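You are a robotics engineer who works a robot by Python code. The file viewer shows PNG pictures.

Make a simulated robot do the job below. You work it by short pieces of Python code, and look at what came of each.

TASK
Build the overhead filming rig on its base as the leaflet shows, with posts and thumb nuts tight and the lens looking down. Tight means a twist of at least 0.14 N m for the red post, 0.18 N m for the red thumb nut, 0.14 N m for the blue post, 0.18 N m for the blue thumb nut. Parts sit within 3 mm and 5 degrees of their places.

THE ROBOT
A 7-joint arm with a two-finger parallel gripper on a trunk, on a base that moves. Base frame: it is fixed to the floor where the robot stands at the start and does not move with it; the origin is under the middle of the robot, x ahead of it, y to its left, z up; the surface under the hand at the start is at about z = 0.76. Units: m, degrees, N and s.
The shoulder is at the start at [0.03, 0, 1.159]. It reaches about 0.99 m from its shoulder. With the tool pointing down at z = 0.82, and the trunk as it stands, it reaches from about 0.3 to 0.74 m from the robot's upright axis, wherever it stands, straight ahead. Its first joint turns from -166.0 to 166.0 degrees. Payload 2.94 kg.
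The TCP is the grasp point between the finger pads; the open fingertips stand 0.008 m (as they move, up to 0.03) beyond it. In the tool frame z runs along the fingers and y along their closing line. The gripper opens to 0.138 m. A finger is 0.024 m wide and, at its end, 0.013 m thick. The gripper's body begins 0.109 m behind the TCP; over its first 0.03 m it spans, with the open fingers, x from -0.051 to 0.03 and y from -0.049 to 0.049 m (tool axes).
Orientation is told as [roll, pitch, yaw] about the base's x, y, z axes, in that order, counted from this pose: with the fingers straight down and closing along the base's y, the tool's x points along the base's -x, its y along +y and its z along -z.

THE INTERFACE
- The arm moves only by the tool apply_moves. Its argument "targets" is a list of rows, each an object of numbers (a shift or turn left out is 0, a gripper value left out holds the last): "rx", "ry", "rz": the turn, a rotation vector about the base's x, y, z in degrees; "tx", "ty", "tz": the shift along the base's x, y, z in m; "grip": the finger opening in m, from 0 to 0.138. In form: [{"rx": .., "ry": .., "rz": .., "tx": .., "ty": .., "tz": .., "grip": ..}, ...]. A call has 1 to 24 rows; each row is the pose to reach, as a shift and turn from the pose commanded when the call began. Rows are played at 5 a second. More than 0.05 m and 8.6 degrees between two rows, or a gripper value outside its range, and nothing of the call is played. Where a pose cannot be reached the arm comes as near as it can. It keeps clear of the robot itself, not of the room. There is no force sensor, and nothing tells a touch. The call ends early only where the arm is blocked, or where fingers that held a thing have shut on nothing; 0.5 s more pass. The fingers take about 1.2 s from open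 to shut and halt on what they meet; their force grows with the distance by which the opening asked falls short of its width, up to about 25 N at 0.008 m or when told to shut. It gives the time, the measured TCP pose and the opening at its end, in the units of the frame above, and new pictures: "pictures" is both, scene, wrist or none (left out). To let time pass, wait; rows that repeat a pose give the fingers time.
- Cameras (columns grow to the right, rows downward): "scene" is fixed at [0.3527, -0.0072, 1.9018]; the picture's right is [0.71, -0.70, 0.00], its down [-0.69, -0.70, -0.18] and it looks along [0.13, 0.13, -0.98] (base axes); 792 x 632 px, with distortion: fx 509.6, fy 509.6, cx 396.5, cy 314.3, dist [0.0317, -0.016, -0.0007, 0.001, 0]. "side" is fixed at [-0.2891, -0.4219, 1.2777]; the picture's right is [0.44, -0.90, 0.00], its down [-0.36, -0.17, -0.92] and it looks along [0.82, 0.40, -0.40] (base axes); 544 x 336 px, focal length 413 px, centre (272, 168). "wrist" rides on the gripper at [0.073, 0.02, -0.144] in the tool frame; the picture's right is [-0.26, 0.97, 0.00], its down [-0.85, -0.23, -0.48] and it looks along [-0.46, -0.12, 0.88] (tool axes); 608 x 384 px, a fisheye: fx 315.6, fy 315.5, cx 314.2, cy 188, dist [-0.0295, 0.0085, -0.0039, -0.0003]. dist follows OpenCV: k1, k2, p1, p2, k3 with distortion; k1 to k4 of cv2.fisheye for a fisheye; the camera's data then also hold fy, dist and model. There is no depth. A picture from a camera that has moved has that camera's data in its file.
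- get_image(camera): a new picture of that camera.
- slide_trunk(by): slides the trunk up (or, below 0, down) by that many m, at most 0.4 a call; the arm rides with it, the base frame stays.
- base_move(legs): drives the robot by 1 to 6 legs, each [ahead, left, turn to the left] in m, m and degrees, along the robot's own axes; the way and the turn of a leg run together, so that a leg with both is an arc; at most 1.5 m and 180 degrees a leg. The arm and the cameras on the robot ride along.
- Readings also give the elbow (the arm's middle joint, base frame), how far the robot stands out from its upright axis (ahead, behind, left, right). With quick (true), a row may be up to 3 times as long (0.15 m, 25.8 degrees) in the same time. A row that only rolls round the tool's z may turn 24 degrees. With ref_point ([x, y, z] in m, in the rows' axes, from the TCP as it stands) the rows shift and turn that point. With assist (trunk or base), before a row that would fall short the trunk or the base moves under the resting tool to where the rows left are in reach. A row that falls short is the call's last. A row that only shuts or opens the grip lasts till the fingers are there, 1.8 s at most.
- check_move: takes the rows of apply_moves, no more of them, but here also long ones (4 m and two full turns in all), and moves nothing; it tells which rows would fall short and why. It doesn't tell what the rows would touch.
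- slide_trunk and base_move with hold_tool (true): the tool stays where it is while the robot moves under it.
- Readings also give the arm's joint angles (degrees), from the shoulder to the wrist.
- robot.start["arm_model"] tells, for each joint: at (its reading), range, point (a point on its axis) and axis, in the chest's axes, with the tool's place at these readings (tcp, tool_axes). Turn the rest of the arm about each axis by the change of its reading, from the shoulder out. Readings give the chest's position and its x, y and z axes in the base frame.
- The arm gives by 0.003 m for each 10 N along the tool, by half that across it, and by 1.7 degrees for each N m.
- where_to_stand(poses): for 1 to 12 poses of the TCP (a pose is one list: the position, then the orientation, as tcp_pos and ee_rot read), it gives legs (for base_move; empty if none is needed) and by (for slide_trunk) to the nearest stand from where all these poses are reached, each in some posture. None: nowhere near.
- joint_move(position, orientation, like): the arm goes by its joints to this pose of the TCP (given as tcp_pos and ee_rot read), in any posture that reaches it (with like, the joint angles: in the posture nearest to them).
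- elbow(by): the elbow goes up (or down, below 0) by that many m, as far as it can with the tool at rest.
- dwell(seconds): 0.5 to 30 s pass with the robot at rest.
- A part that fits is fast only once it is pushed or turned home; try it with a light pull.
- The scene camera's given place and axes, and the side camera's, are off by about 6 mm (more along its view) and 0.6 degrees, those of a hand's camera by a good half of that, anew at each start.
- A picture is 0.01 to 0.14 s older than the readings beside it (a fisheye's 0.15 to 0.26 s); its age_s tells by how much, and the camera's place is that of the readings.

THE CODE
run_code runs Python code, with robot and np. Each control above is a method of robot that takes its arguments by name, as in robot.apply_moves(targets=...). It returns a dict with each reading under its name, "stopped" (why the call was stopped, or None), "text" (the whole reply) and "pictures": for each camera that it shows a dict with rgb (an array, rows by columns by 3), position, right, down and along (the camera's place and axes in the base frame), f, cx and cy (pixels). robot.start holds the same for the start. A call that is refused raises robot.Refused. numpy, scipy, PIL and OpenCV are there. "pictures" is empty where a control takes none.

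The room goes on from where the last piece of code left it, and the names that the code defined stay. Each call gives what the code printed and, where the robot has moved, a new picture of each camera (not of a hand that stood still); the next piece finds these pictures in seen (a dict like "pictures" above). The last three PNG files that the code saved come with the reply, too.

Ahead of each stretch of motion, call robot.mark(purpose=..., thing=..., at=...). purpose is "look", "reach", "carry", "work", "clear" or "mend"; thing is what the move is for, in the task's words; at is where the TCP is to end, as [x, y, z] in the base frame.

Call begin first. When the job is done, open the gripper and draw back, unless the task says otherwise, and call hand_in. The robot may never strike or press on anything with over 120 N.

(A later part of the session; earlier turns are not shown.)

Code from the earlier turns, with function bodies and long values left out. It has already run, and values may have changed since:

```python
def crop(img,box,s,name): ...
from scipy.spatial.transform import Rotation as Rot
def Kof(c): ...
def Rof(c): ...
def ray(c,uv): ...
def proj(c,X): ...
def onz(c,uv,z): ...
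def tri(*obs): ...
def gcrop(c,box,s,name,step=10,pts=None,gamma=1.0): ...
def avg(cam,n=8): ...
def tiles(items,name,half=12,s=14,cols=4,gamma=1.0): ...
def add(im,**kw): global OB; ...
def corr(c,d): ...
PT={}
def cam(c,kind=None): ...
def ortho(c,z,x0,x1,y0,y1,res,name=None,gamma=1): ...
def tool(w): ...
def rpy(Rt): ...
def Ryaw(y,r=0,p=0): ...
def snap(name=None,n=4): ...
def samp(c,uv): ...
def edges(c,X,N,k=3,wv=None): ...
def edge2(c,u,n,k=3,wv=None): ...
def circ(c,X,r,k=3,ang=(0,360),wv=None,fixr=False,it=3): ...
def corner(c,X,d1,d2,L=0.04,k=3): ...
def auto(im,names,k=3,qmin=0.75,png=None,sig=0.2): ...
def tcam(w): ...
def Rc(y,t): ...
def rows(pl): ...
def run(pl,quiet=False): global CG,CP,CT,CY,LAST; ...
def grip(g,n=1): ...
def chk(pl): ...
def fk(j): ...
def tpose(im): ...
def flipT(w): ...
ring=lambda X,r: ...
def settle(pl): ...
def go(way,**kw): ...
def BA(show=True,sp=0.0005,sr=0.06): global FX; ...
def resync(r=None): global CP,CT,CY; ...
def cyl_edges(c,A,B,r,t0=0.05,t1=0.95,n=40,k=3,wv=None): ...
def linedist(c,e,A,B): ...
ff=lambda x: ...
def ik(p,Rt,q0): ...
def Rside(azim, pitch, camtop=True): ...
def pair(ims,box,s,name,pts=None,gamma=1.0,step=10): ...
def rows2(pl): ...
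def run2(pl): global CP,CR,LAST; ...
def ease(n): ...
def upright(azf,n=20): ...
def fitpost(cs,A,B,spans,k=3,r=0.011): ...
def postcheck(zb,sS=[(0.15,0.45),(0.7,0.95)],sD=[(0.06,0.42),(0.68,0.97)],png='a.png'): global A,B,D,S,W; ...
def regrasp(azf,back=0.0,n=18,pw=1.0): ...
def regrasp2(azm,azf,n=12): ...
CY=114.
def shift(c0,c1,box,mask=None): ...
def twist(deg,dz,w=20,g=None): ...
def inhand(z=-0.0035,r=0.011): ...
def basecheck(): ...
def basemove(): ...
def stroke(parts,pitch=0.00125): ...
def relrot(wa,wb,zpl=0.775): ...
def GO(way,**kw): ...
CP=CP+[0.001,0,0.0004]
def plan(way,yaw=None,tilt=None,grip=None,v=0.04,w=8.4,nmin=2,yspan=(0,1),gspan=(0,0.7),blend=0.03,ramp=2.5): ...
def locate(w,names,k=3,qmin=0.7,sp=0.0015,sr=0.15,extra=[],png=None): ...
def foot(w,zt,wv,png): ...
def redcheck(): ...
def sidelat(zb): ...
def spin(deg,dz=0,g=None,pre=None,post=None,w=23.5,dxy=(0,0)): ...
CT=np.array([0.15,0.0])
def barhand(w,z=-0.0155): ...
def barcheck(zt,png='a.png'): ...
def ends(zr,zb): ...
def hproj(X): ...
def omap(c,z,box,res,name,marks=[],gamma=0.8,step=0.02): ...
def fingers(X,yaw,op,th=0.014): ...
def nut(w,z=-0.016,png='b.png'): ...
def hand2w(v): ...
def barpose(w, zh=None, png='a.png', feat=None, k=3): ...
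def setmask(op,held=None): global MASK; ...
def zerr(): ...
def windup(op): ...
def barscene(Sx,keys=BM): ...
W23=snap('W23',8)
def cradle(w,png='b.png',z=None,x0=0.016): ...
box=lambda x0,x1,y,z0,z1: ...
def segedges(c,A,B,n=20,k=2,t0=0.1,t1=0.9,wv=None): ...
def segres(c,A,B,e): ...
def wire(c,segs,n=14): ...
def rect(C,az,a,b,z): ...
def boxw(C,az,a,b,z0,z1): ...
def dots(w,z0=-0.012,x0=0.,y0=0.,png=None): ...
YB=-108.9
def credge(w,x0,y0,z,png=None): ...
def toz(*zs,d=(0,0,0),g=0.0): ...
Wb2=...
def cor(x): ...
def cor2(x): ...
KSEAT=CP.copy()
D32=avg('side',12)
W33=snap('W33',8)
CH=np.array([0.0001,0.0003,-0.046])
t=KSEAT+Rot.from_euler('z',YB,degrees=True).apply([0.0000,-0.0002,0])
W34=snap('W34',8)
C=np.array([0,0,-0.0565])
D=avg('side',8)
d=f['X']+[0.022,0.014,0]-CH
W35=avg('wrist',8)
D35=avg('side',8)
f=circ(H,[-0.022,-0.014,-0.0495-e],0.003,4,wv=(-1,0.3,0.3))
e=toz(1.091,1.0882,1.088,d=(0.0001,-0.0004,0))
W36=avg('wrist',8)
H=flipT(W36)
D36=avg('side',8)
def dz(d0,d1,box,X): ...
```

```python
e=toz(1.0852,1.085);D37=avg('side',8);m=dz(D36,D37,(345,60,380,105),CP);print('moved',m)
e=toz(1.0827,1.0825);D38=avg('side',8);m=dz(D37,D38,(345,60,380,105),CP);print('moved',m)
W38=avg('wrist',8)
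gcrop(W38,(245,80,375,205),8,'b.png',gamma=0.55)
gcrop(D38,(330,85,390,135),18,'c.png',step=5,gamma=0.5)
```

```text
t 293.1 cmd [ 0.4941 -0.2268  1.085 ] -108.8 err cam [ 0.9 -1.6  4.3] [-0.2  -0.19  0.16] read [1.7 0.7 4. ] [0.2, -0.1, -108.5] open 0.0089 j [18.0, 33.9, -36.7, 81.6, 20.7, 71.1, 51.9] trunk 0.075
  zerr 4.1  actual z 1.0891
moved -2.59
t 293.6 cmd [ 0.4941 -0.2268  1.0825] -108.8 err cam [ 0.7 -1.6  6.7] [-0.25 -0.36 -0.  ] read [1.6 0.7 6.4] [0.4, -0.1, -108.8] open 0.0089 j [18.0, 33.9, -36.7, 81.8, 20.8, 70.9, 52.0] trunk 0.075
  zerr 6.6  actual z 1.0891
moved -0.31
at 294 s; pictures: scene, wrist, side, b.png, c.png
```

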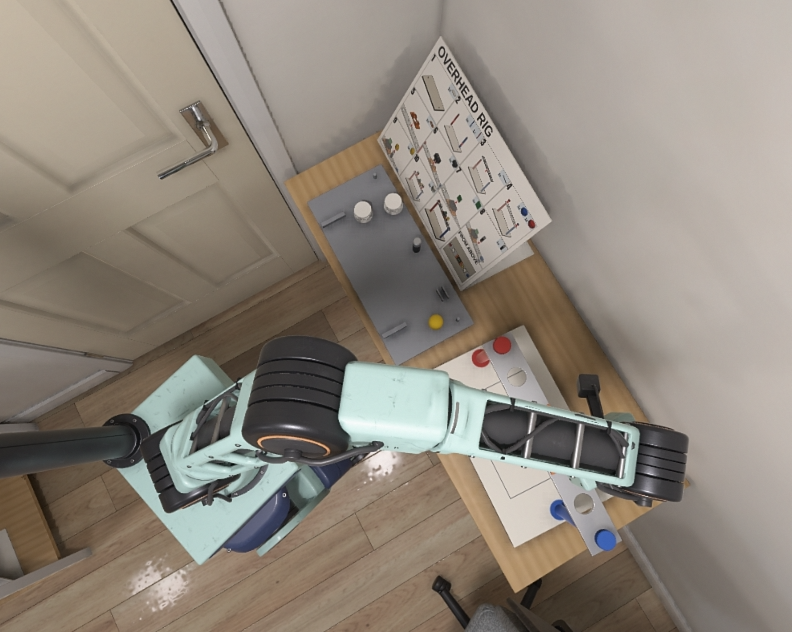

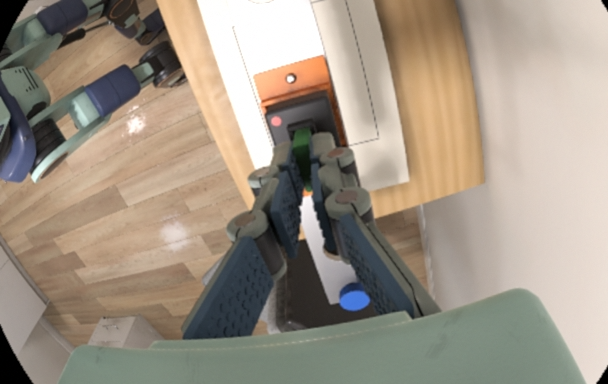

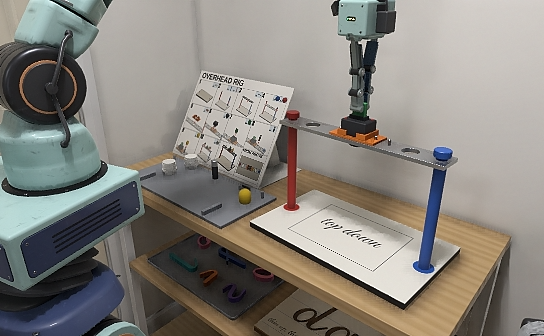

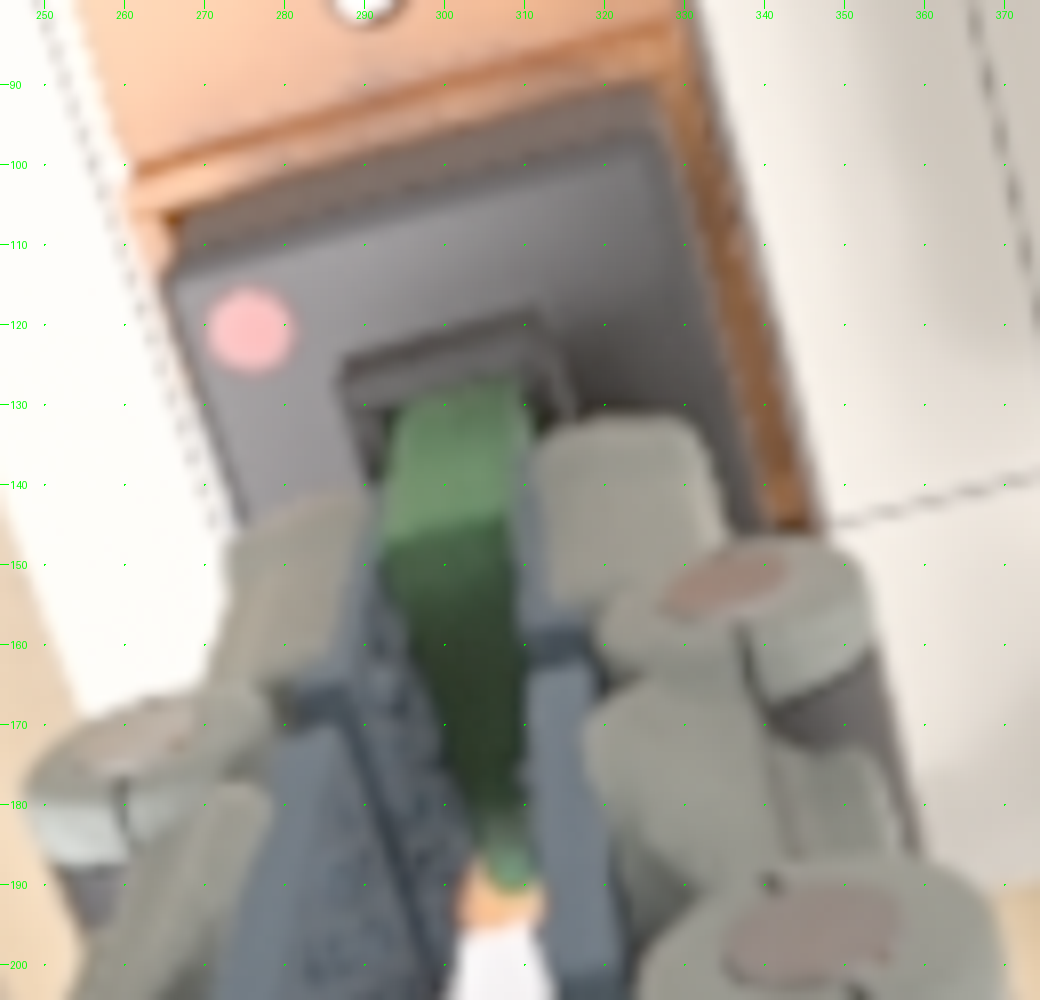

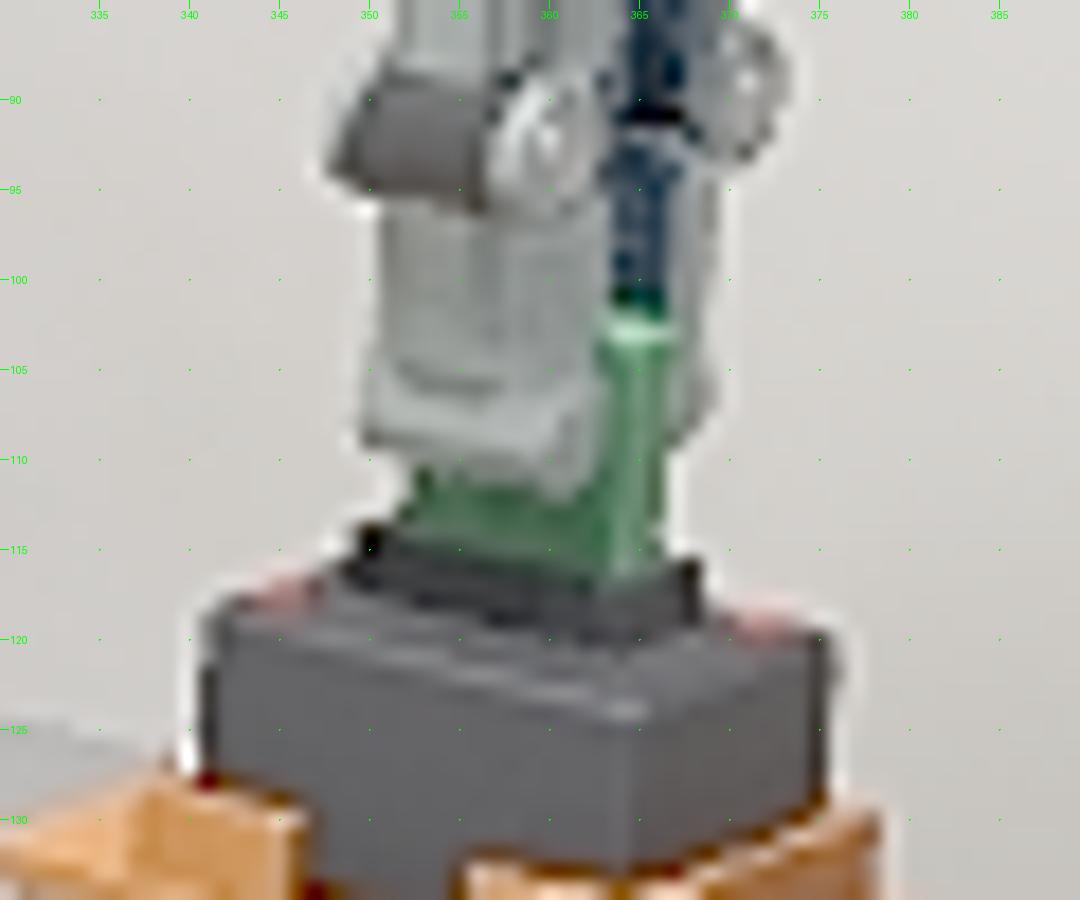

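```python
H=flipT(Wb2)
gcrop(Wb2,(320,222,348,250),32,'a.png',step=2,pts=np.vstack([proj(H,ring([0.0721,0.0001,-0.050],0.003)),proj(H,ring([0.0721,0.0001,-0.038],0.003))]))
M=PT['mic'];c=cam('W23')
gcrop(W23,(215,210,295,305),10,'b.png',step=5,gamma=0.6,pts=np.vstack([proj(c,ring([M[0],M[1],z],r)) for z,r in((0.7702,0.008),(0.805,0.009),(M[2],0.009))]))
gcrop(W33,(460,0,608,140),7,'c.png',step=0)
```

```text
at 294 s; pictures: a.png, b.png, c.png
```

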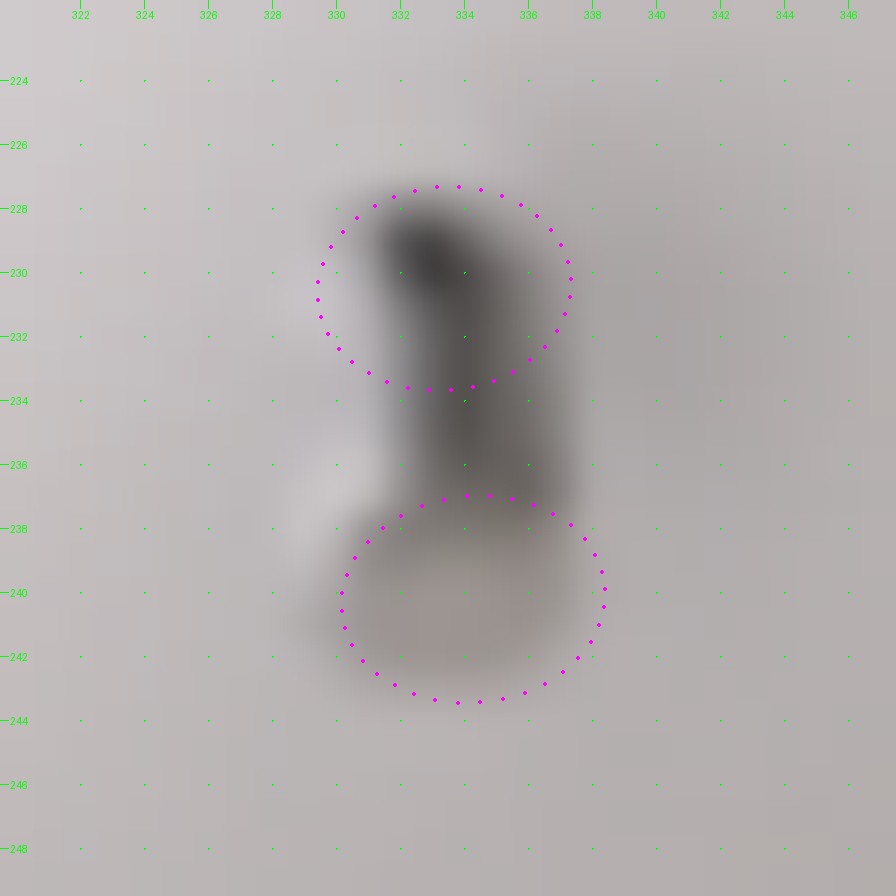

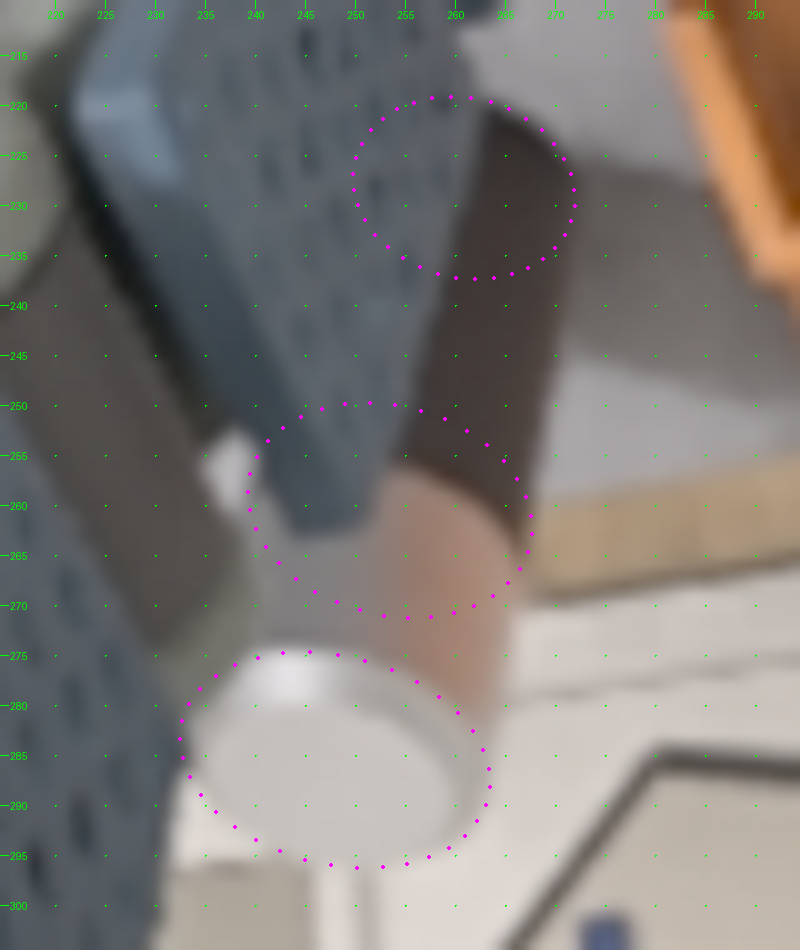

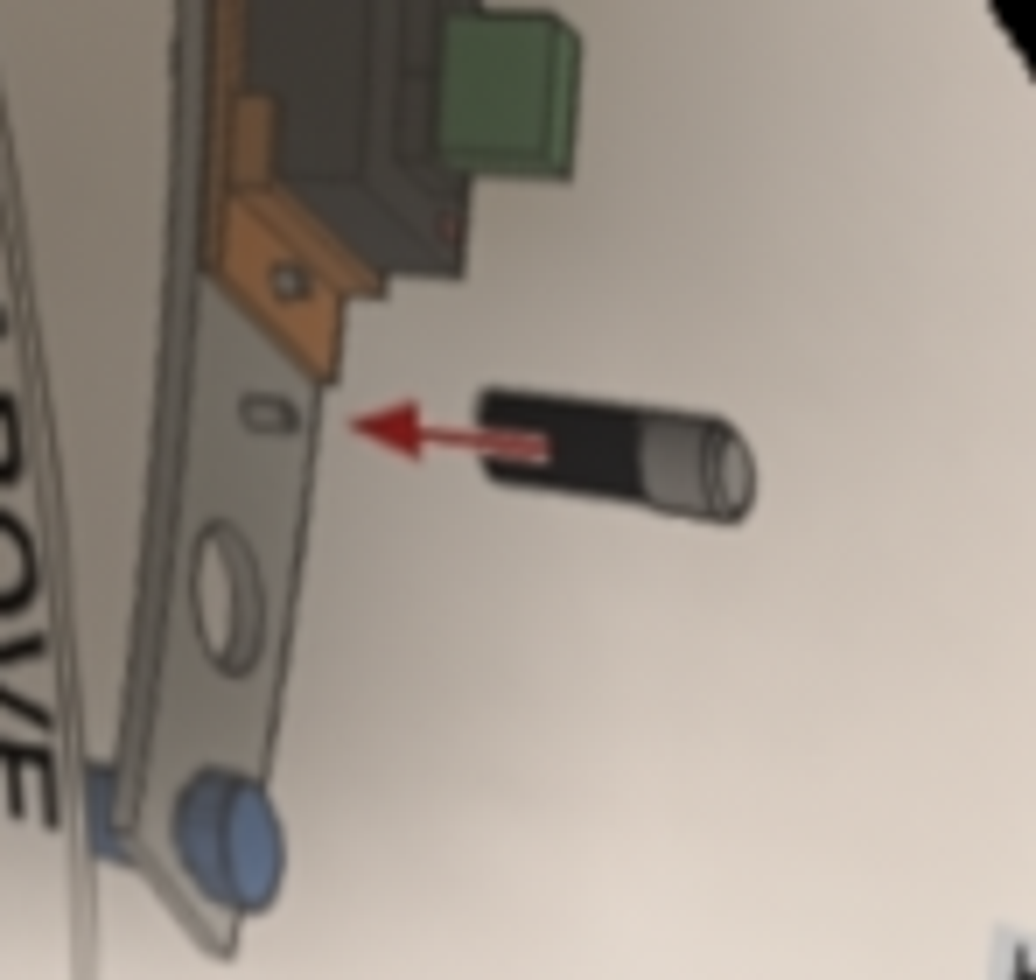

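```python
e=toz(1.087,1.0890,1.0891);D39=avg('side',8)
print('hand',dz(D38,D39,(345,60,380,105),CP),'card',dz(D38,D39,(362,99,368,107),CP),'camera',dz(D38,D39,(339,116,378,127),CP),'vs unloaded',dz(D32,D39,(339,116,378,127),CP))
```

```text
t 294.3 cmd [ 0.4941 -0.2268  1.0891] -108.8 err cam [ 0.6 -0.7  0.3] [-0.09 -0.03 -0.24] read [ 1.8  0.6 -0.1] [0.1, -0.1, -108.9] open 0.0089 j [17.9, 33.9, -36.8, 81.6, 20.6, 71.2, 52.3] trunk 0.075
  zerr 0.1  actual z 1.0892
hand 0.18 card -0.38 camera -0.0 vs unloaded -0.02
at 294 s; pictures: scene, wrist, side
```

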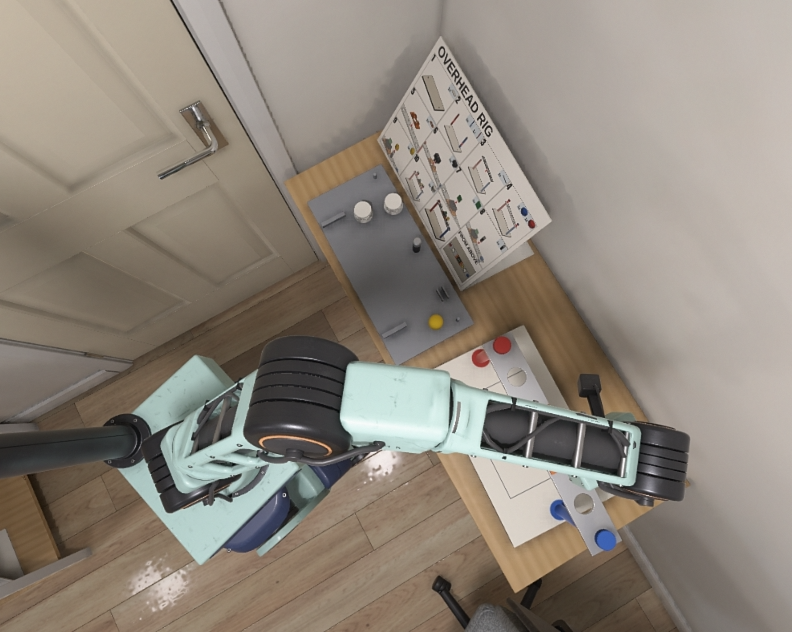

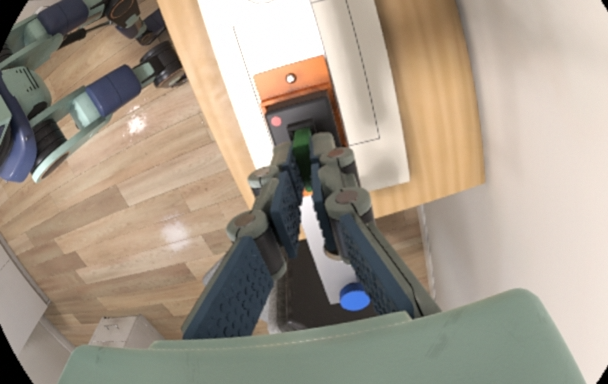

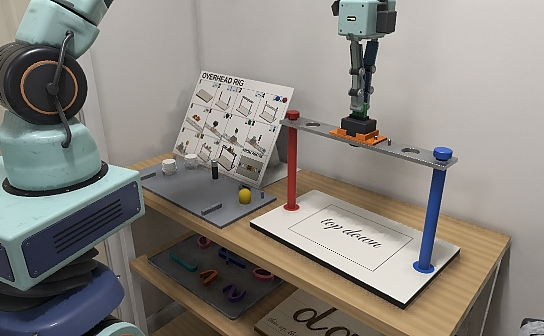

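```python
p0=CP.copy();p0[2]=1.0887
robot.mark(purpose='clear',thing='green card',at=[float(CP[0]),float(CP[1]),1.13])
run([(p0,CY,CT,0.038)])
M=PT['mic'];tg=np.array([M[0]+0.0002,M[1]+0.0006,0.833])
robot.mark(purpose='reach',thing='microphone',at=[float(M[0]),float(M[1]),0.83])
GO([[CP[0],CP[1],1.135],[0.585,0.09,1.10],[tg[0],tg[1],0.97],tg],yaw=-108.75,v=0.048,blend=0.03,ramp=3.5)
W40=snap('W40',8);H=flipT(W40)
S40=avg('scene',12);D40=avg('side',12)
c=cam('W40')
gcrop(W40,(255,95,365,225),8,'a.png',pts=np.vstack([proj(c,ring([M[0],M[1],z],r)) for z,r in((0.7702,0.009),(M[2],0.009))]),gamma=0.7)
```

```text
t 295.1 cmd [ 0.4941 -0.2268  1.0887] -108.8 err cam [ 0.7 -0.7  0.7] [-0.1  -0.02 -0.24] read [1.8 0.6 0.4] [0.1, -0.1, -108.9] open 0.0381 j [17.9, 33.9, -36.8, 81.6, 20.6, 71.2, 52.3] trunk 0.075
19 rows
t 299.2 cmd [0.6273 0.2172 0.833 ] -108.8 err cam [-0.9 -1.3  0.7] [-0.09  0.03 -0.21] read [ 1.6 -0.5 -0.2] [0.0, -0.1, -108.9] open 0.0381 j [-23.2, 53.2, -21.5, 91.1, 26.5, 40.8, 98.1] trunk 0.075
tool [0.6264 0.2159 0.8337] [   0.     -0.1  -108.96]
at 299 s; pictures: scene, wrist, side, a.png
```

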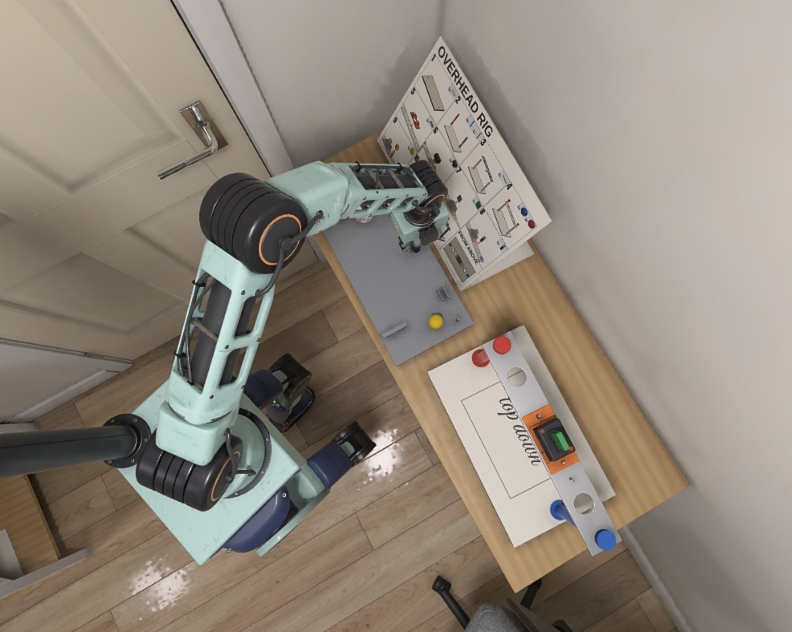

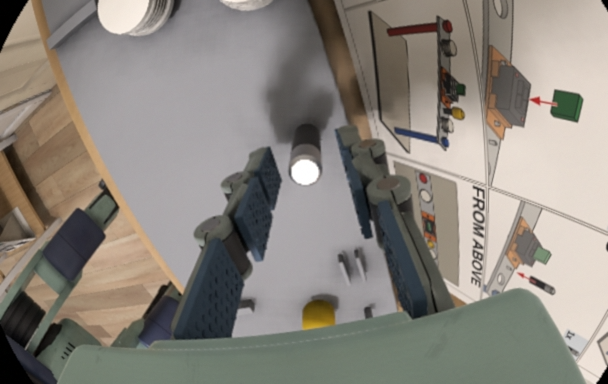

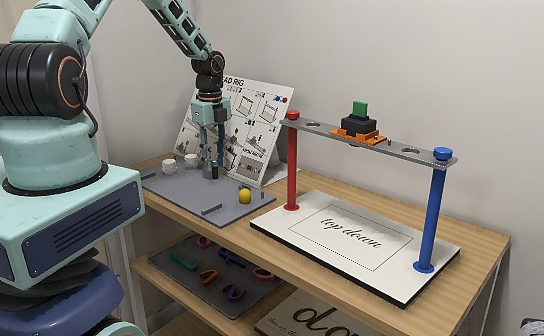

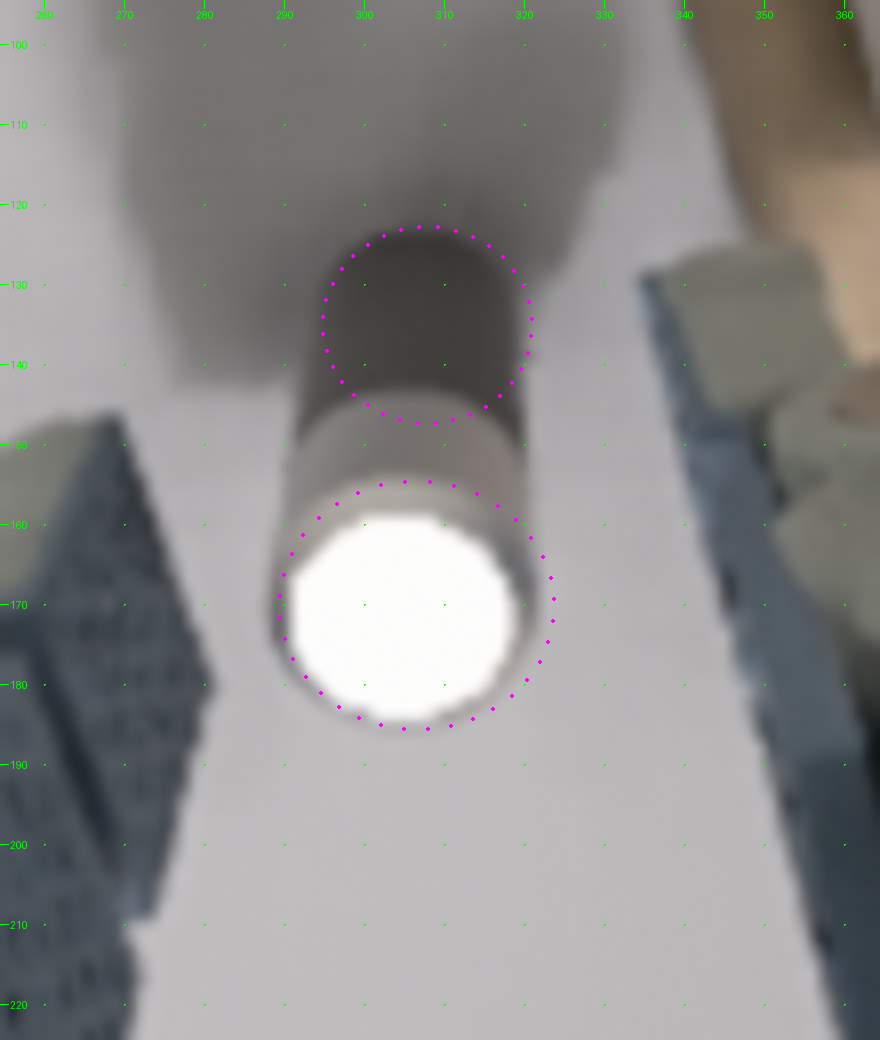

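```python
def micm(w,zb,x0=0.,y0=0.,png=None,L=0.058):
    H=flipT(w)
    b=circ(H,[x0,y0,zb],0.009,3,ang=(85,245),fixr=True)
    e=cyl_edges(H,[x0,y0,zb],[x0,y0,zb+0.03],0.009,n=15)
    tp=circ(H,[x0,y0,zb+L],0.0074,3)
    print('mic bottom',(b['X']*1000).round(2),round(b['q'],2),'top',(tp['X']*1000).round(2),round(tp['r']*1000,2),round(tp['q'],2))
    if png: gcrop(w,(265,100,355,205),9,png,pts=np.vstack([b['e'],tp['e']]),gamma=0.7)
    return b['X'],tp['X']
b,tp=micm(W40,-0.0635,-0.001,-0.0003)
d=(b+tp)/2-[0,0.0002,0];assert np.abs(d[:2]).max()<0.0025
t=CP+hand2w([d[0],d[1],0]);t[2]=0.830
run([(t,CY,CT,0.027),(t,CY,CT,0.0)])
Wa=avg('wrist',6);micm(Wa,-0.060)
robot.mark(purpose='carry',thing='microphone',at=[0.4707,-0.2953,1.066])
run([(t+[0,0,dz_],CY,CT,0.0) for dz_ in(0.004,0.014,0.026,0.030)])
W41=snap('W41',8);MB,MT=micm(W41,-0.060,png='a.png')
```

```text
mic bottom [ -1.11  -0.53 -63.5 ] 0.98 top [-0.93 -0.61 -5.5 ] 7.29 0.97
t 299.8 cmd [0.6269 0.2184 0.83  ] -108.8 err cam [-1.5 -1.9  0.9] [-0.17 -0.1  -0.25] read [1.4 0.  0. ] [0.1, -0.1, -108.9] open 0.0181 j [-23.2, 53.4, -21.4, 91.3, 26.6, 40.4, 98.1] trunk 0.075
mic bottom [ -0.16   0.05 -60.  ] 0.83 top [-0.31  0.1  -2.  ] 7.11 0.87
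t 300.9 cmd [0.6269 0.2184 0.86  ] -108.8 err cam [-0.3 -0.3  0.6] [-0.14 -0.02 -0.22] read [ 0.2 -0.6 -1.1] [0.1, -0.1, -108.9] open 0.0181 j [-24.2, 50.2, -22.7, 91.7, 25.5, 43.3, 99.0] trunk 0.075
tool [0.6266 0.2181 0.8606] [   0.06   -0.13 -108.97]
mic bottom [ -0.1    0.08 -60.  ] 0.77 top [-0.26  0.14 -2.  ] 7.11 0.82
at 301 s; pictures: scene, wrist, side, a.png
```

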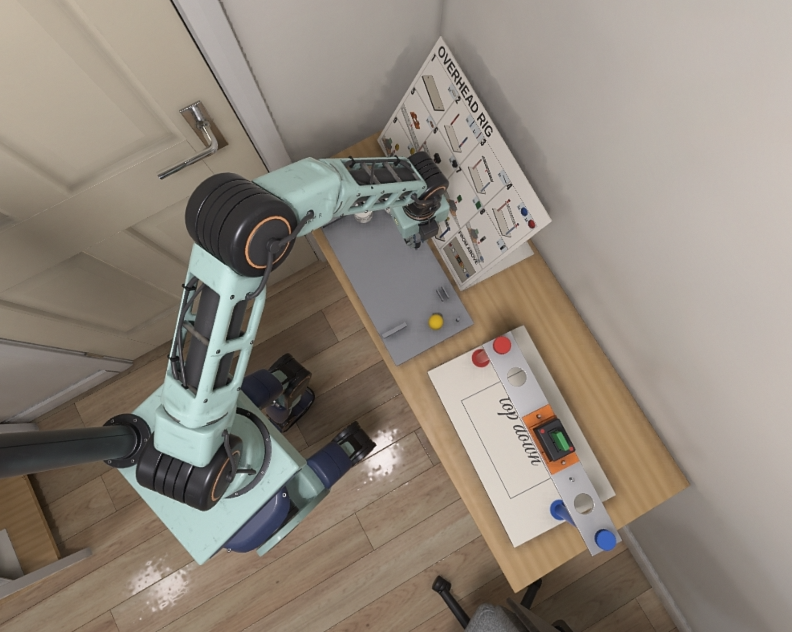

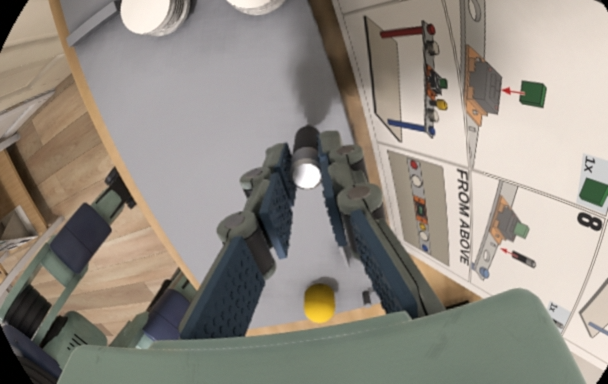

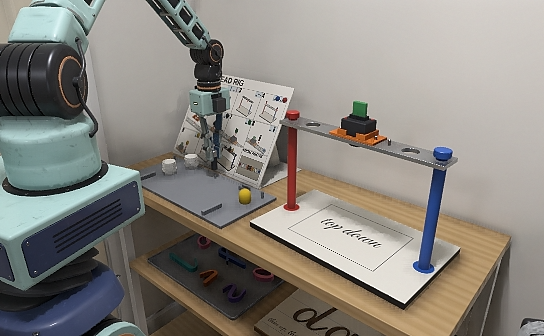

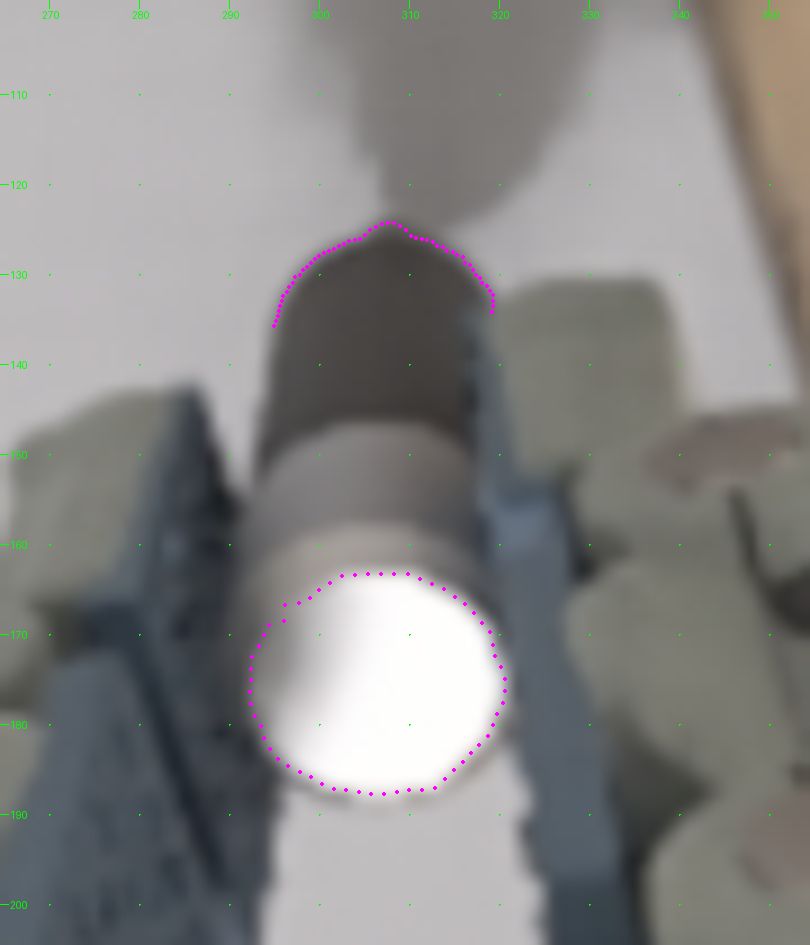

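```python
t=np.array([0.4702,-0.2950,1.081])
GO([[CP[0],CP[1],1.0],[0.575,0.04,1.16],[t[0]+0.002,t[1],1.16],t],grip=0.0,gspan=(0,1),v=0.043,ramp=4.5,blend=0.035)
W42=snap('W42',8);MB,MT=micm(W42,-0.060);H=flipT(W42)
C,az=dots(W42,-0.0375,-0.072,0.0)
sg=rect(C,az,.052,.026,C[2]-0.033)
gcrop(W42,(225,0,385,210),5.5,'a.png',pts=wire(H,sg,25),gamma=0.7)
D42=avg('side',12);gcrop(D42,(365,100,415,155),18,'c.png',step=5,gamma=0.7)
```

```text
24 rows
t 305.9 cmd [ 0.4702 -0.295   1.081 ] -108.8 err cam [ 0.3 -1.5  1.7] [-0.09  0.02 -0.22] read [1.1 0.4 0. ] [0.1, -0.1, -108.9] open 0.0181 j [26.7, 39.8, -37.2, 73.4, 23.7, 74.3, 45.2] trunk 0.075
tool [ 0.4705 -0.2965  1.0827] [   0.01   -0.09 -108.97]
mic bottom [ -0.02   0.16 -60.  ] 0.87 top [ 0.18  0.14 -2.  ] 7.36 0.6
dots centre (hand) mm [-72.14   0.51 -37.53] az 0.11 [[238.9, 9.02], [308.26, 65.59]]
at 306 s; pictures: scene, wrist, side, a.png, c.png
```

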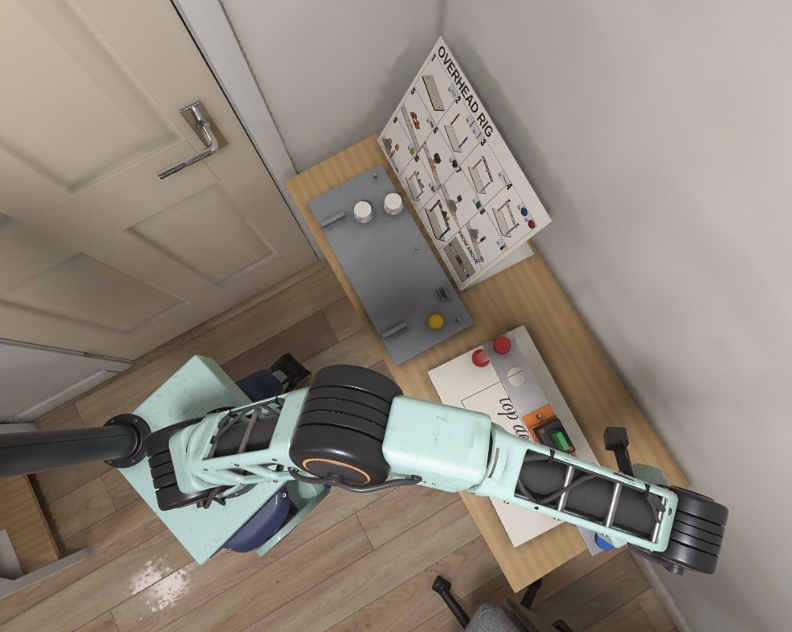

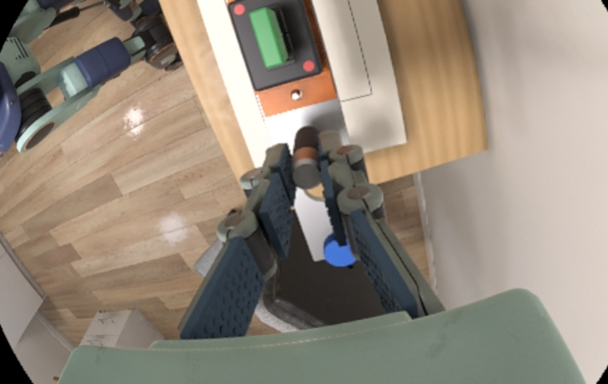

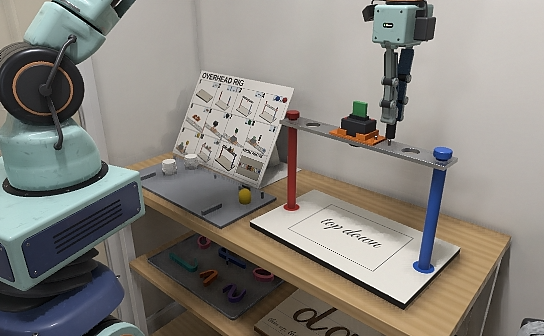

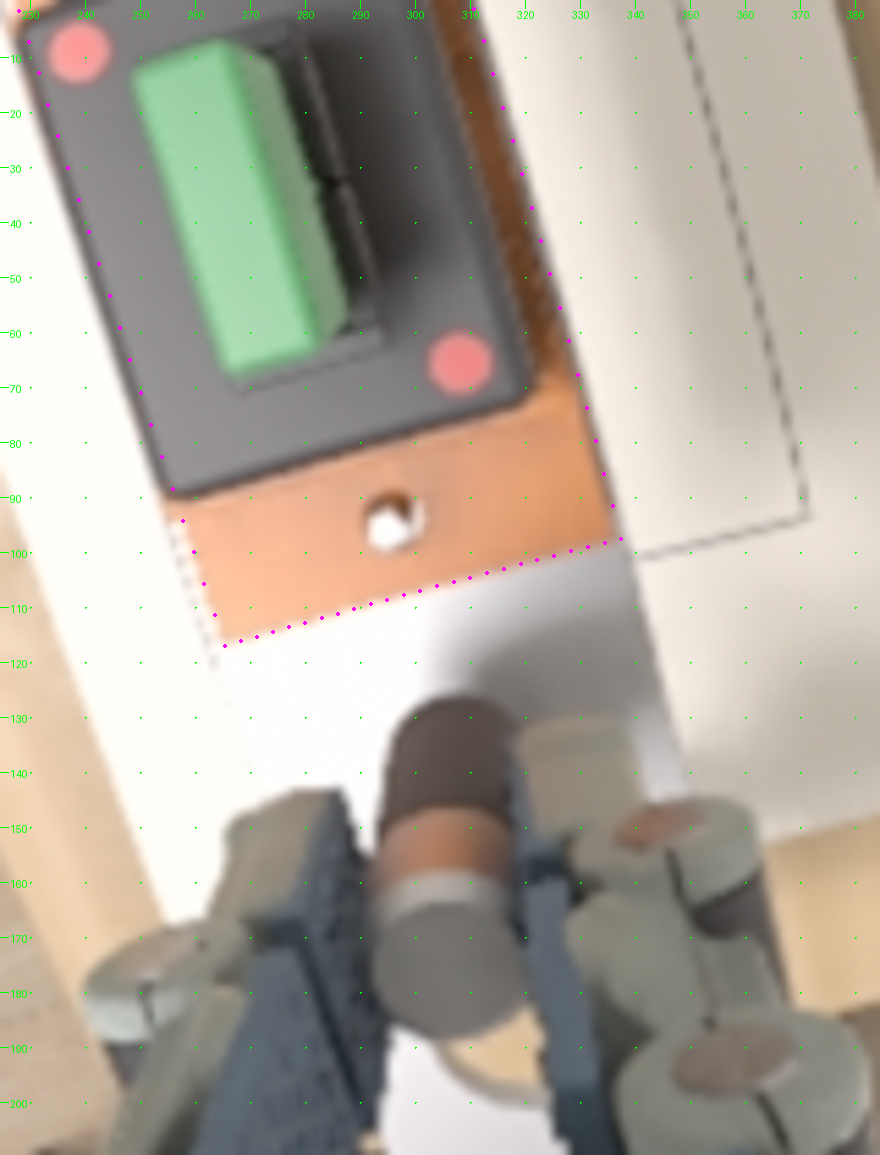

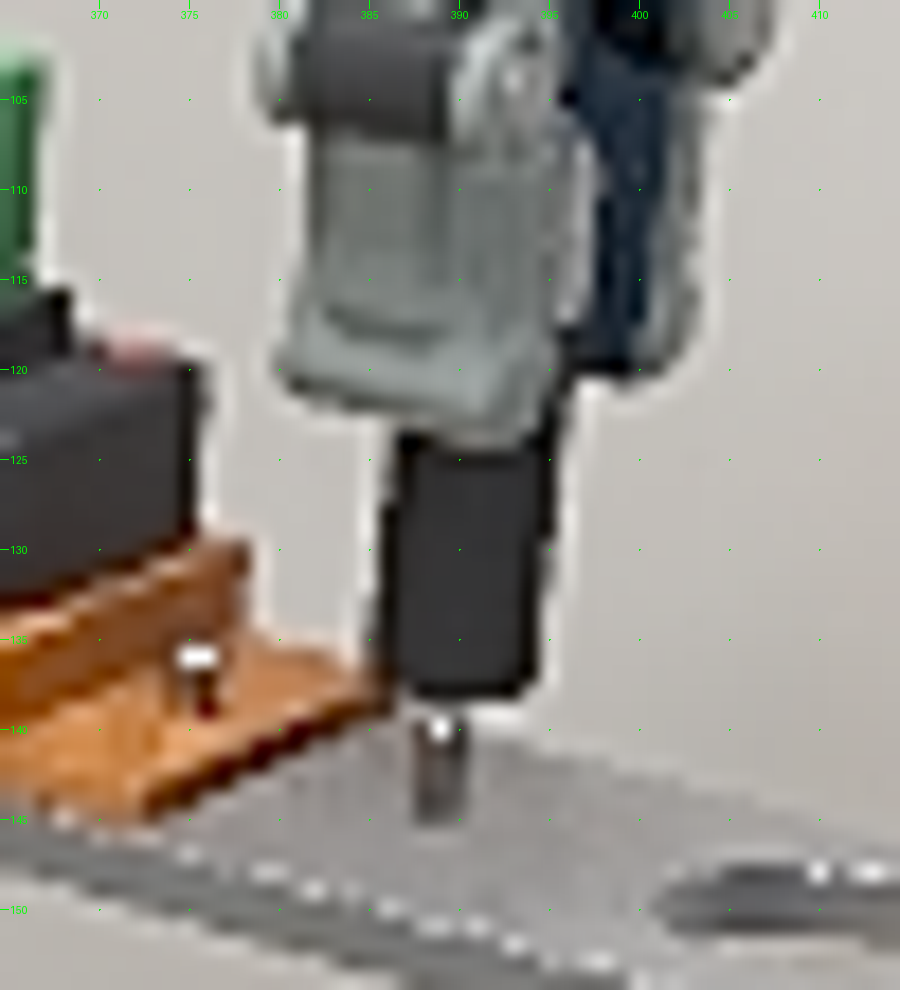

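```python
BX=(380,65,410,122)
e=toz(1.078,1.0727,1.0725,d=(-0.0003,-0.0001,0))
D43=avg('side',8);m=dz(D42,D43,BX,CP);print('moved',m)
W43=avg('wrist',6);micm(W43,-0.060);dots(W43,-0.030,-0.072,0)
gcrop(D43,(365,100,415,155),18,'c.png',step=5,gamma=0.7)
```

```text
t 306.8 cmd [ 0.4702 -0.2947  1.0725] -108.8 err cam [-0.2 -2.2 -0.1] [ 0.01  0.06 -0.26] read [-0.  -1.  -2.6] [0.0, -0.1, -108.9] open 0.0181 j [26.7, 40.2, -37.0, 74.4, 23.9, 73.0, 44.9] trunk 0.075
  zerr -1.3  actual z 1.0712
moved -9.34
mic bottom [ -0.12   0.14 -60.  ] 0.78 top [ 0.15  0.18 -2.  ] 7.35 0.58
dots centre (hand) mm [-72.24   0.7  -29.05] az 0.17 [[235.64, 7.82], [308.38, 66.92]]
at 307 s; pictures: scene, wrist, side, c.png
```

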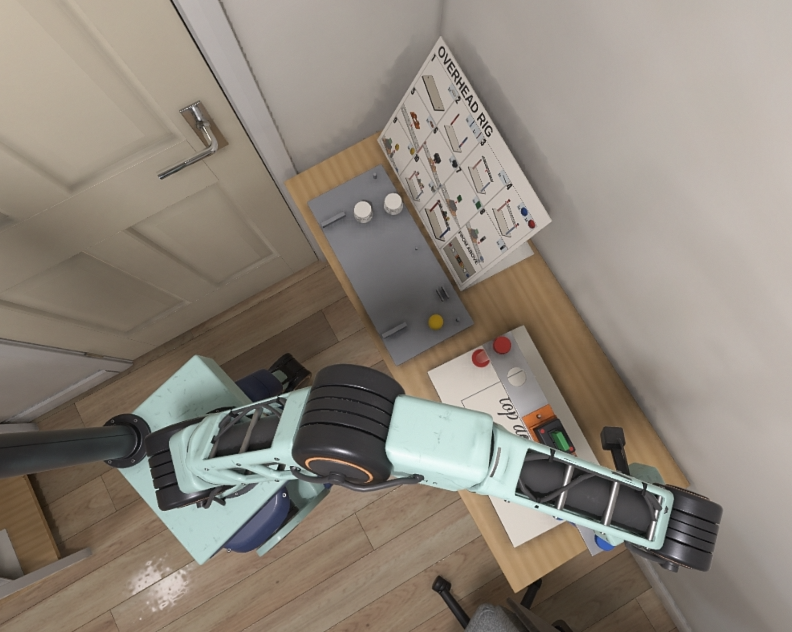

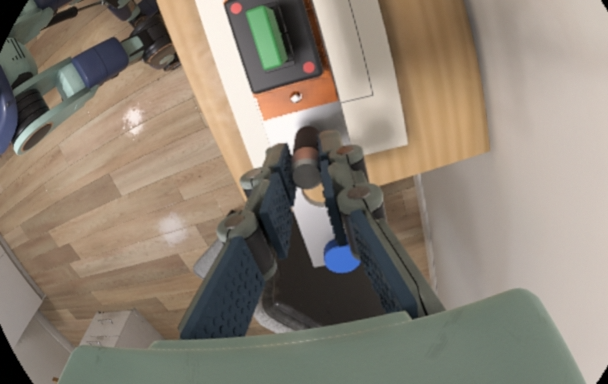

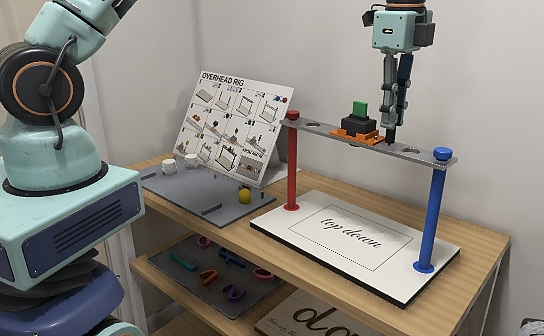

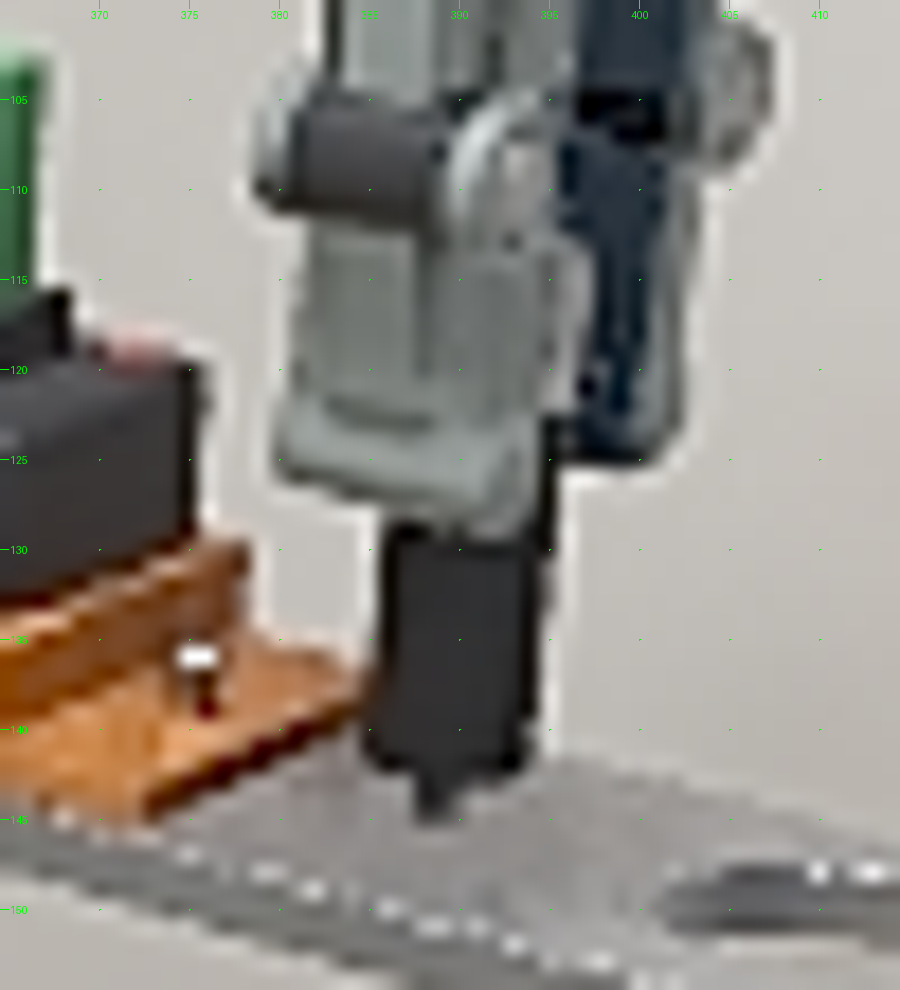

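```python
robot.mark(purpose='work',thing='microphone',at=[float(CP[0]),float(CP[1]),1.064])
BX=(378,70,410,126)
e=toz(1.067,1.0612,1.061)
D44=avg('side',8);print('moved',dz(D43,D44,BX,CP))
e=toz(1.0587,1.0585)
D45=avg('side',8);print('moved',dz(D44,D45,BX,CP))
W45=avg('wrist',6);micm(W45,-0.060);dots(W45,-0.021,-0.072,0)
gcrop(D45,(365,100,415,155),18,'c.png',step=5,gamma=0.7)
```

```text
t 307.5 cmd [ 0.4702 -0.2947  1.061 ] -108.8 err cam [-1.3 -2.2  6.3] [-0.28 -0.15 -0.27] read [-0.3 -0.1  5.1] [0.2, -0.2, -108.9] open 0.0181 j [26.8, 40.5, -36.8, 74.9, 24.1, 72.1, 44.7] trunk 0.075
  zerr 5.7  actual z 1.0667
moved -6.55
t 308.0 cmd [ 0.4702 -0.2947  1.0585] -108.8 err cam [-0.8 -1.8  8.7] [-0.4  -0.16 -0.24] read [-0.2 -0.1  7.6] [0.3, -0.3, -108.9] open 0.0181 j [26.7, 40.5, -36.8, 75.1, 24.1, 71.8, 44.8] trunk 0.075
  zerr 8.2  actual z 1.0667
moved -0.0
mic bottom [ -0.09  -0.1  -60.  ] 0.88 top [ 0.2   0.17 -2.  ] 7.31 0.6
dots centre (hand) mm [-72.25   0.95 -22.1 ] az 0.15 [[232.97, 6.77], [308.67, 68.25]]
at 308 s; pictures: scene, wrist, side, c.png
```

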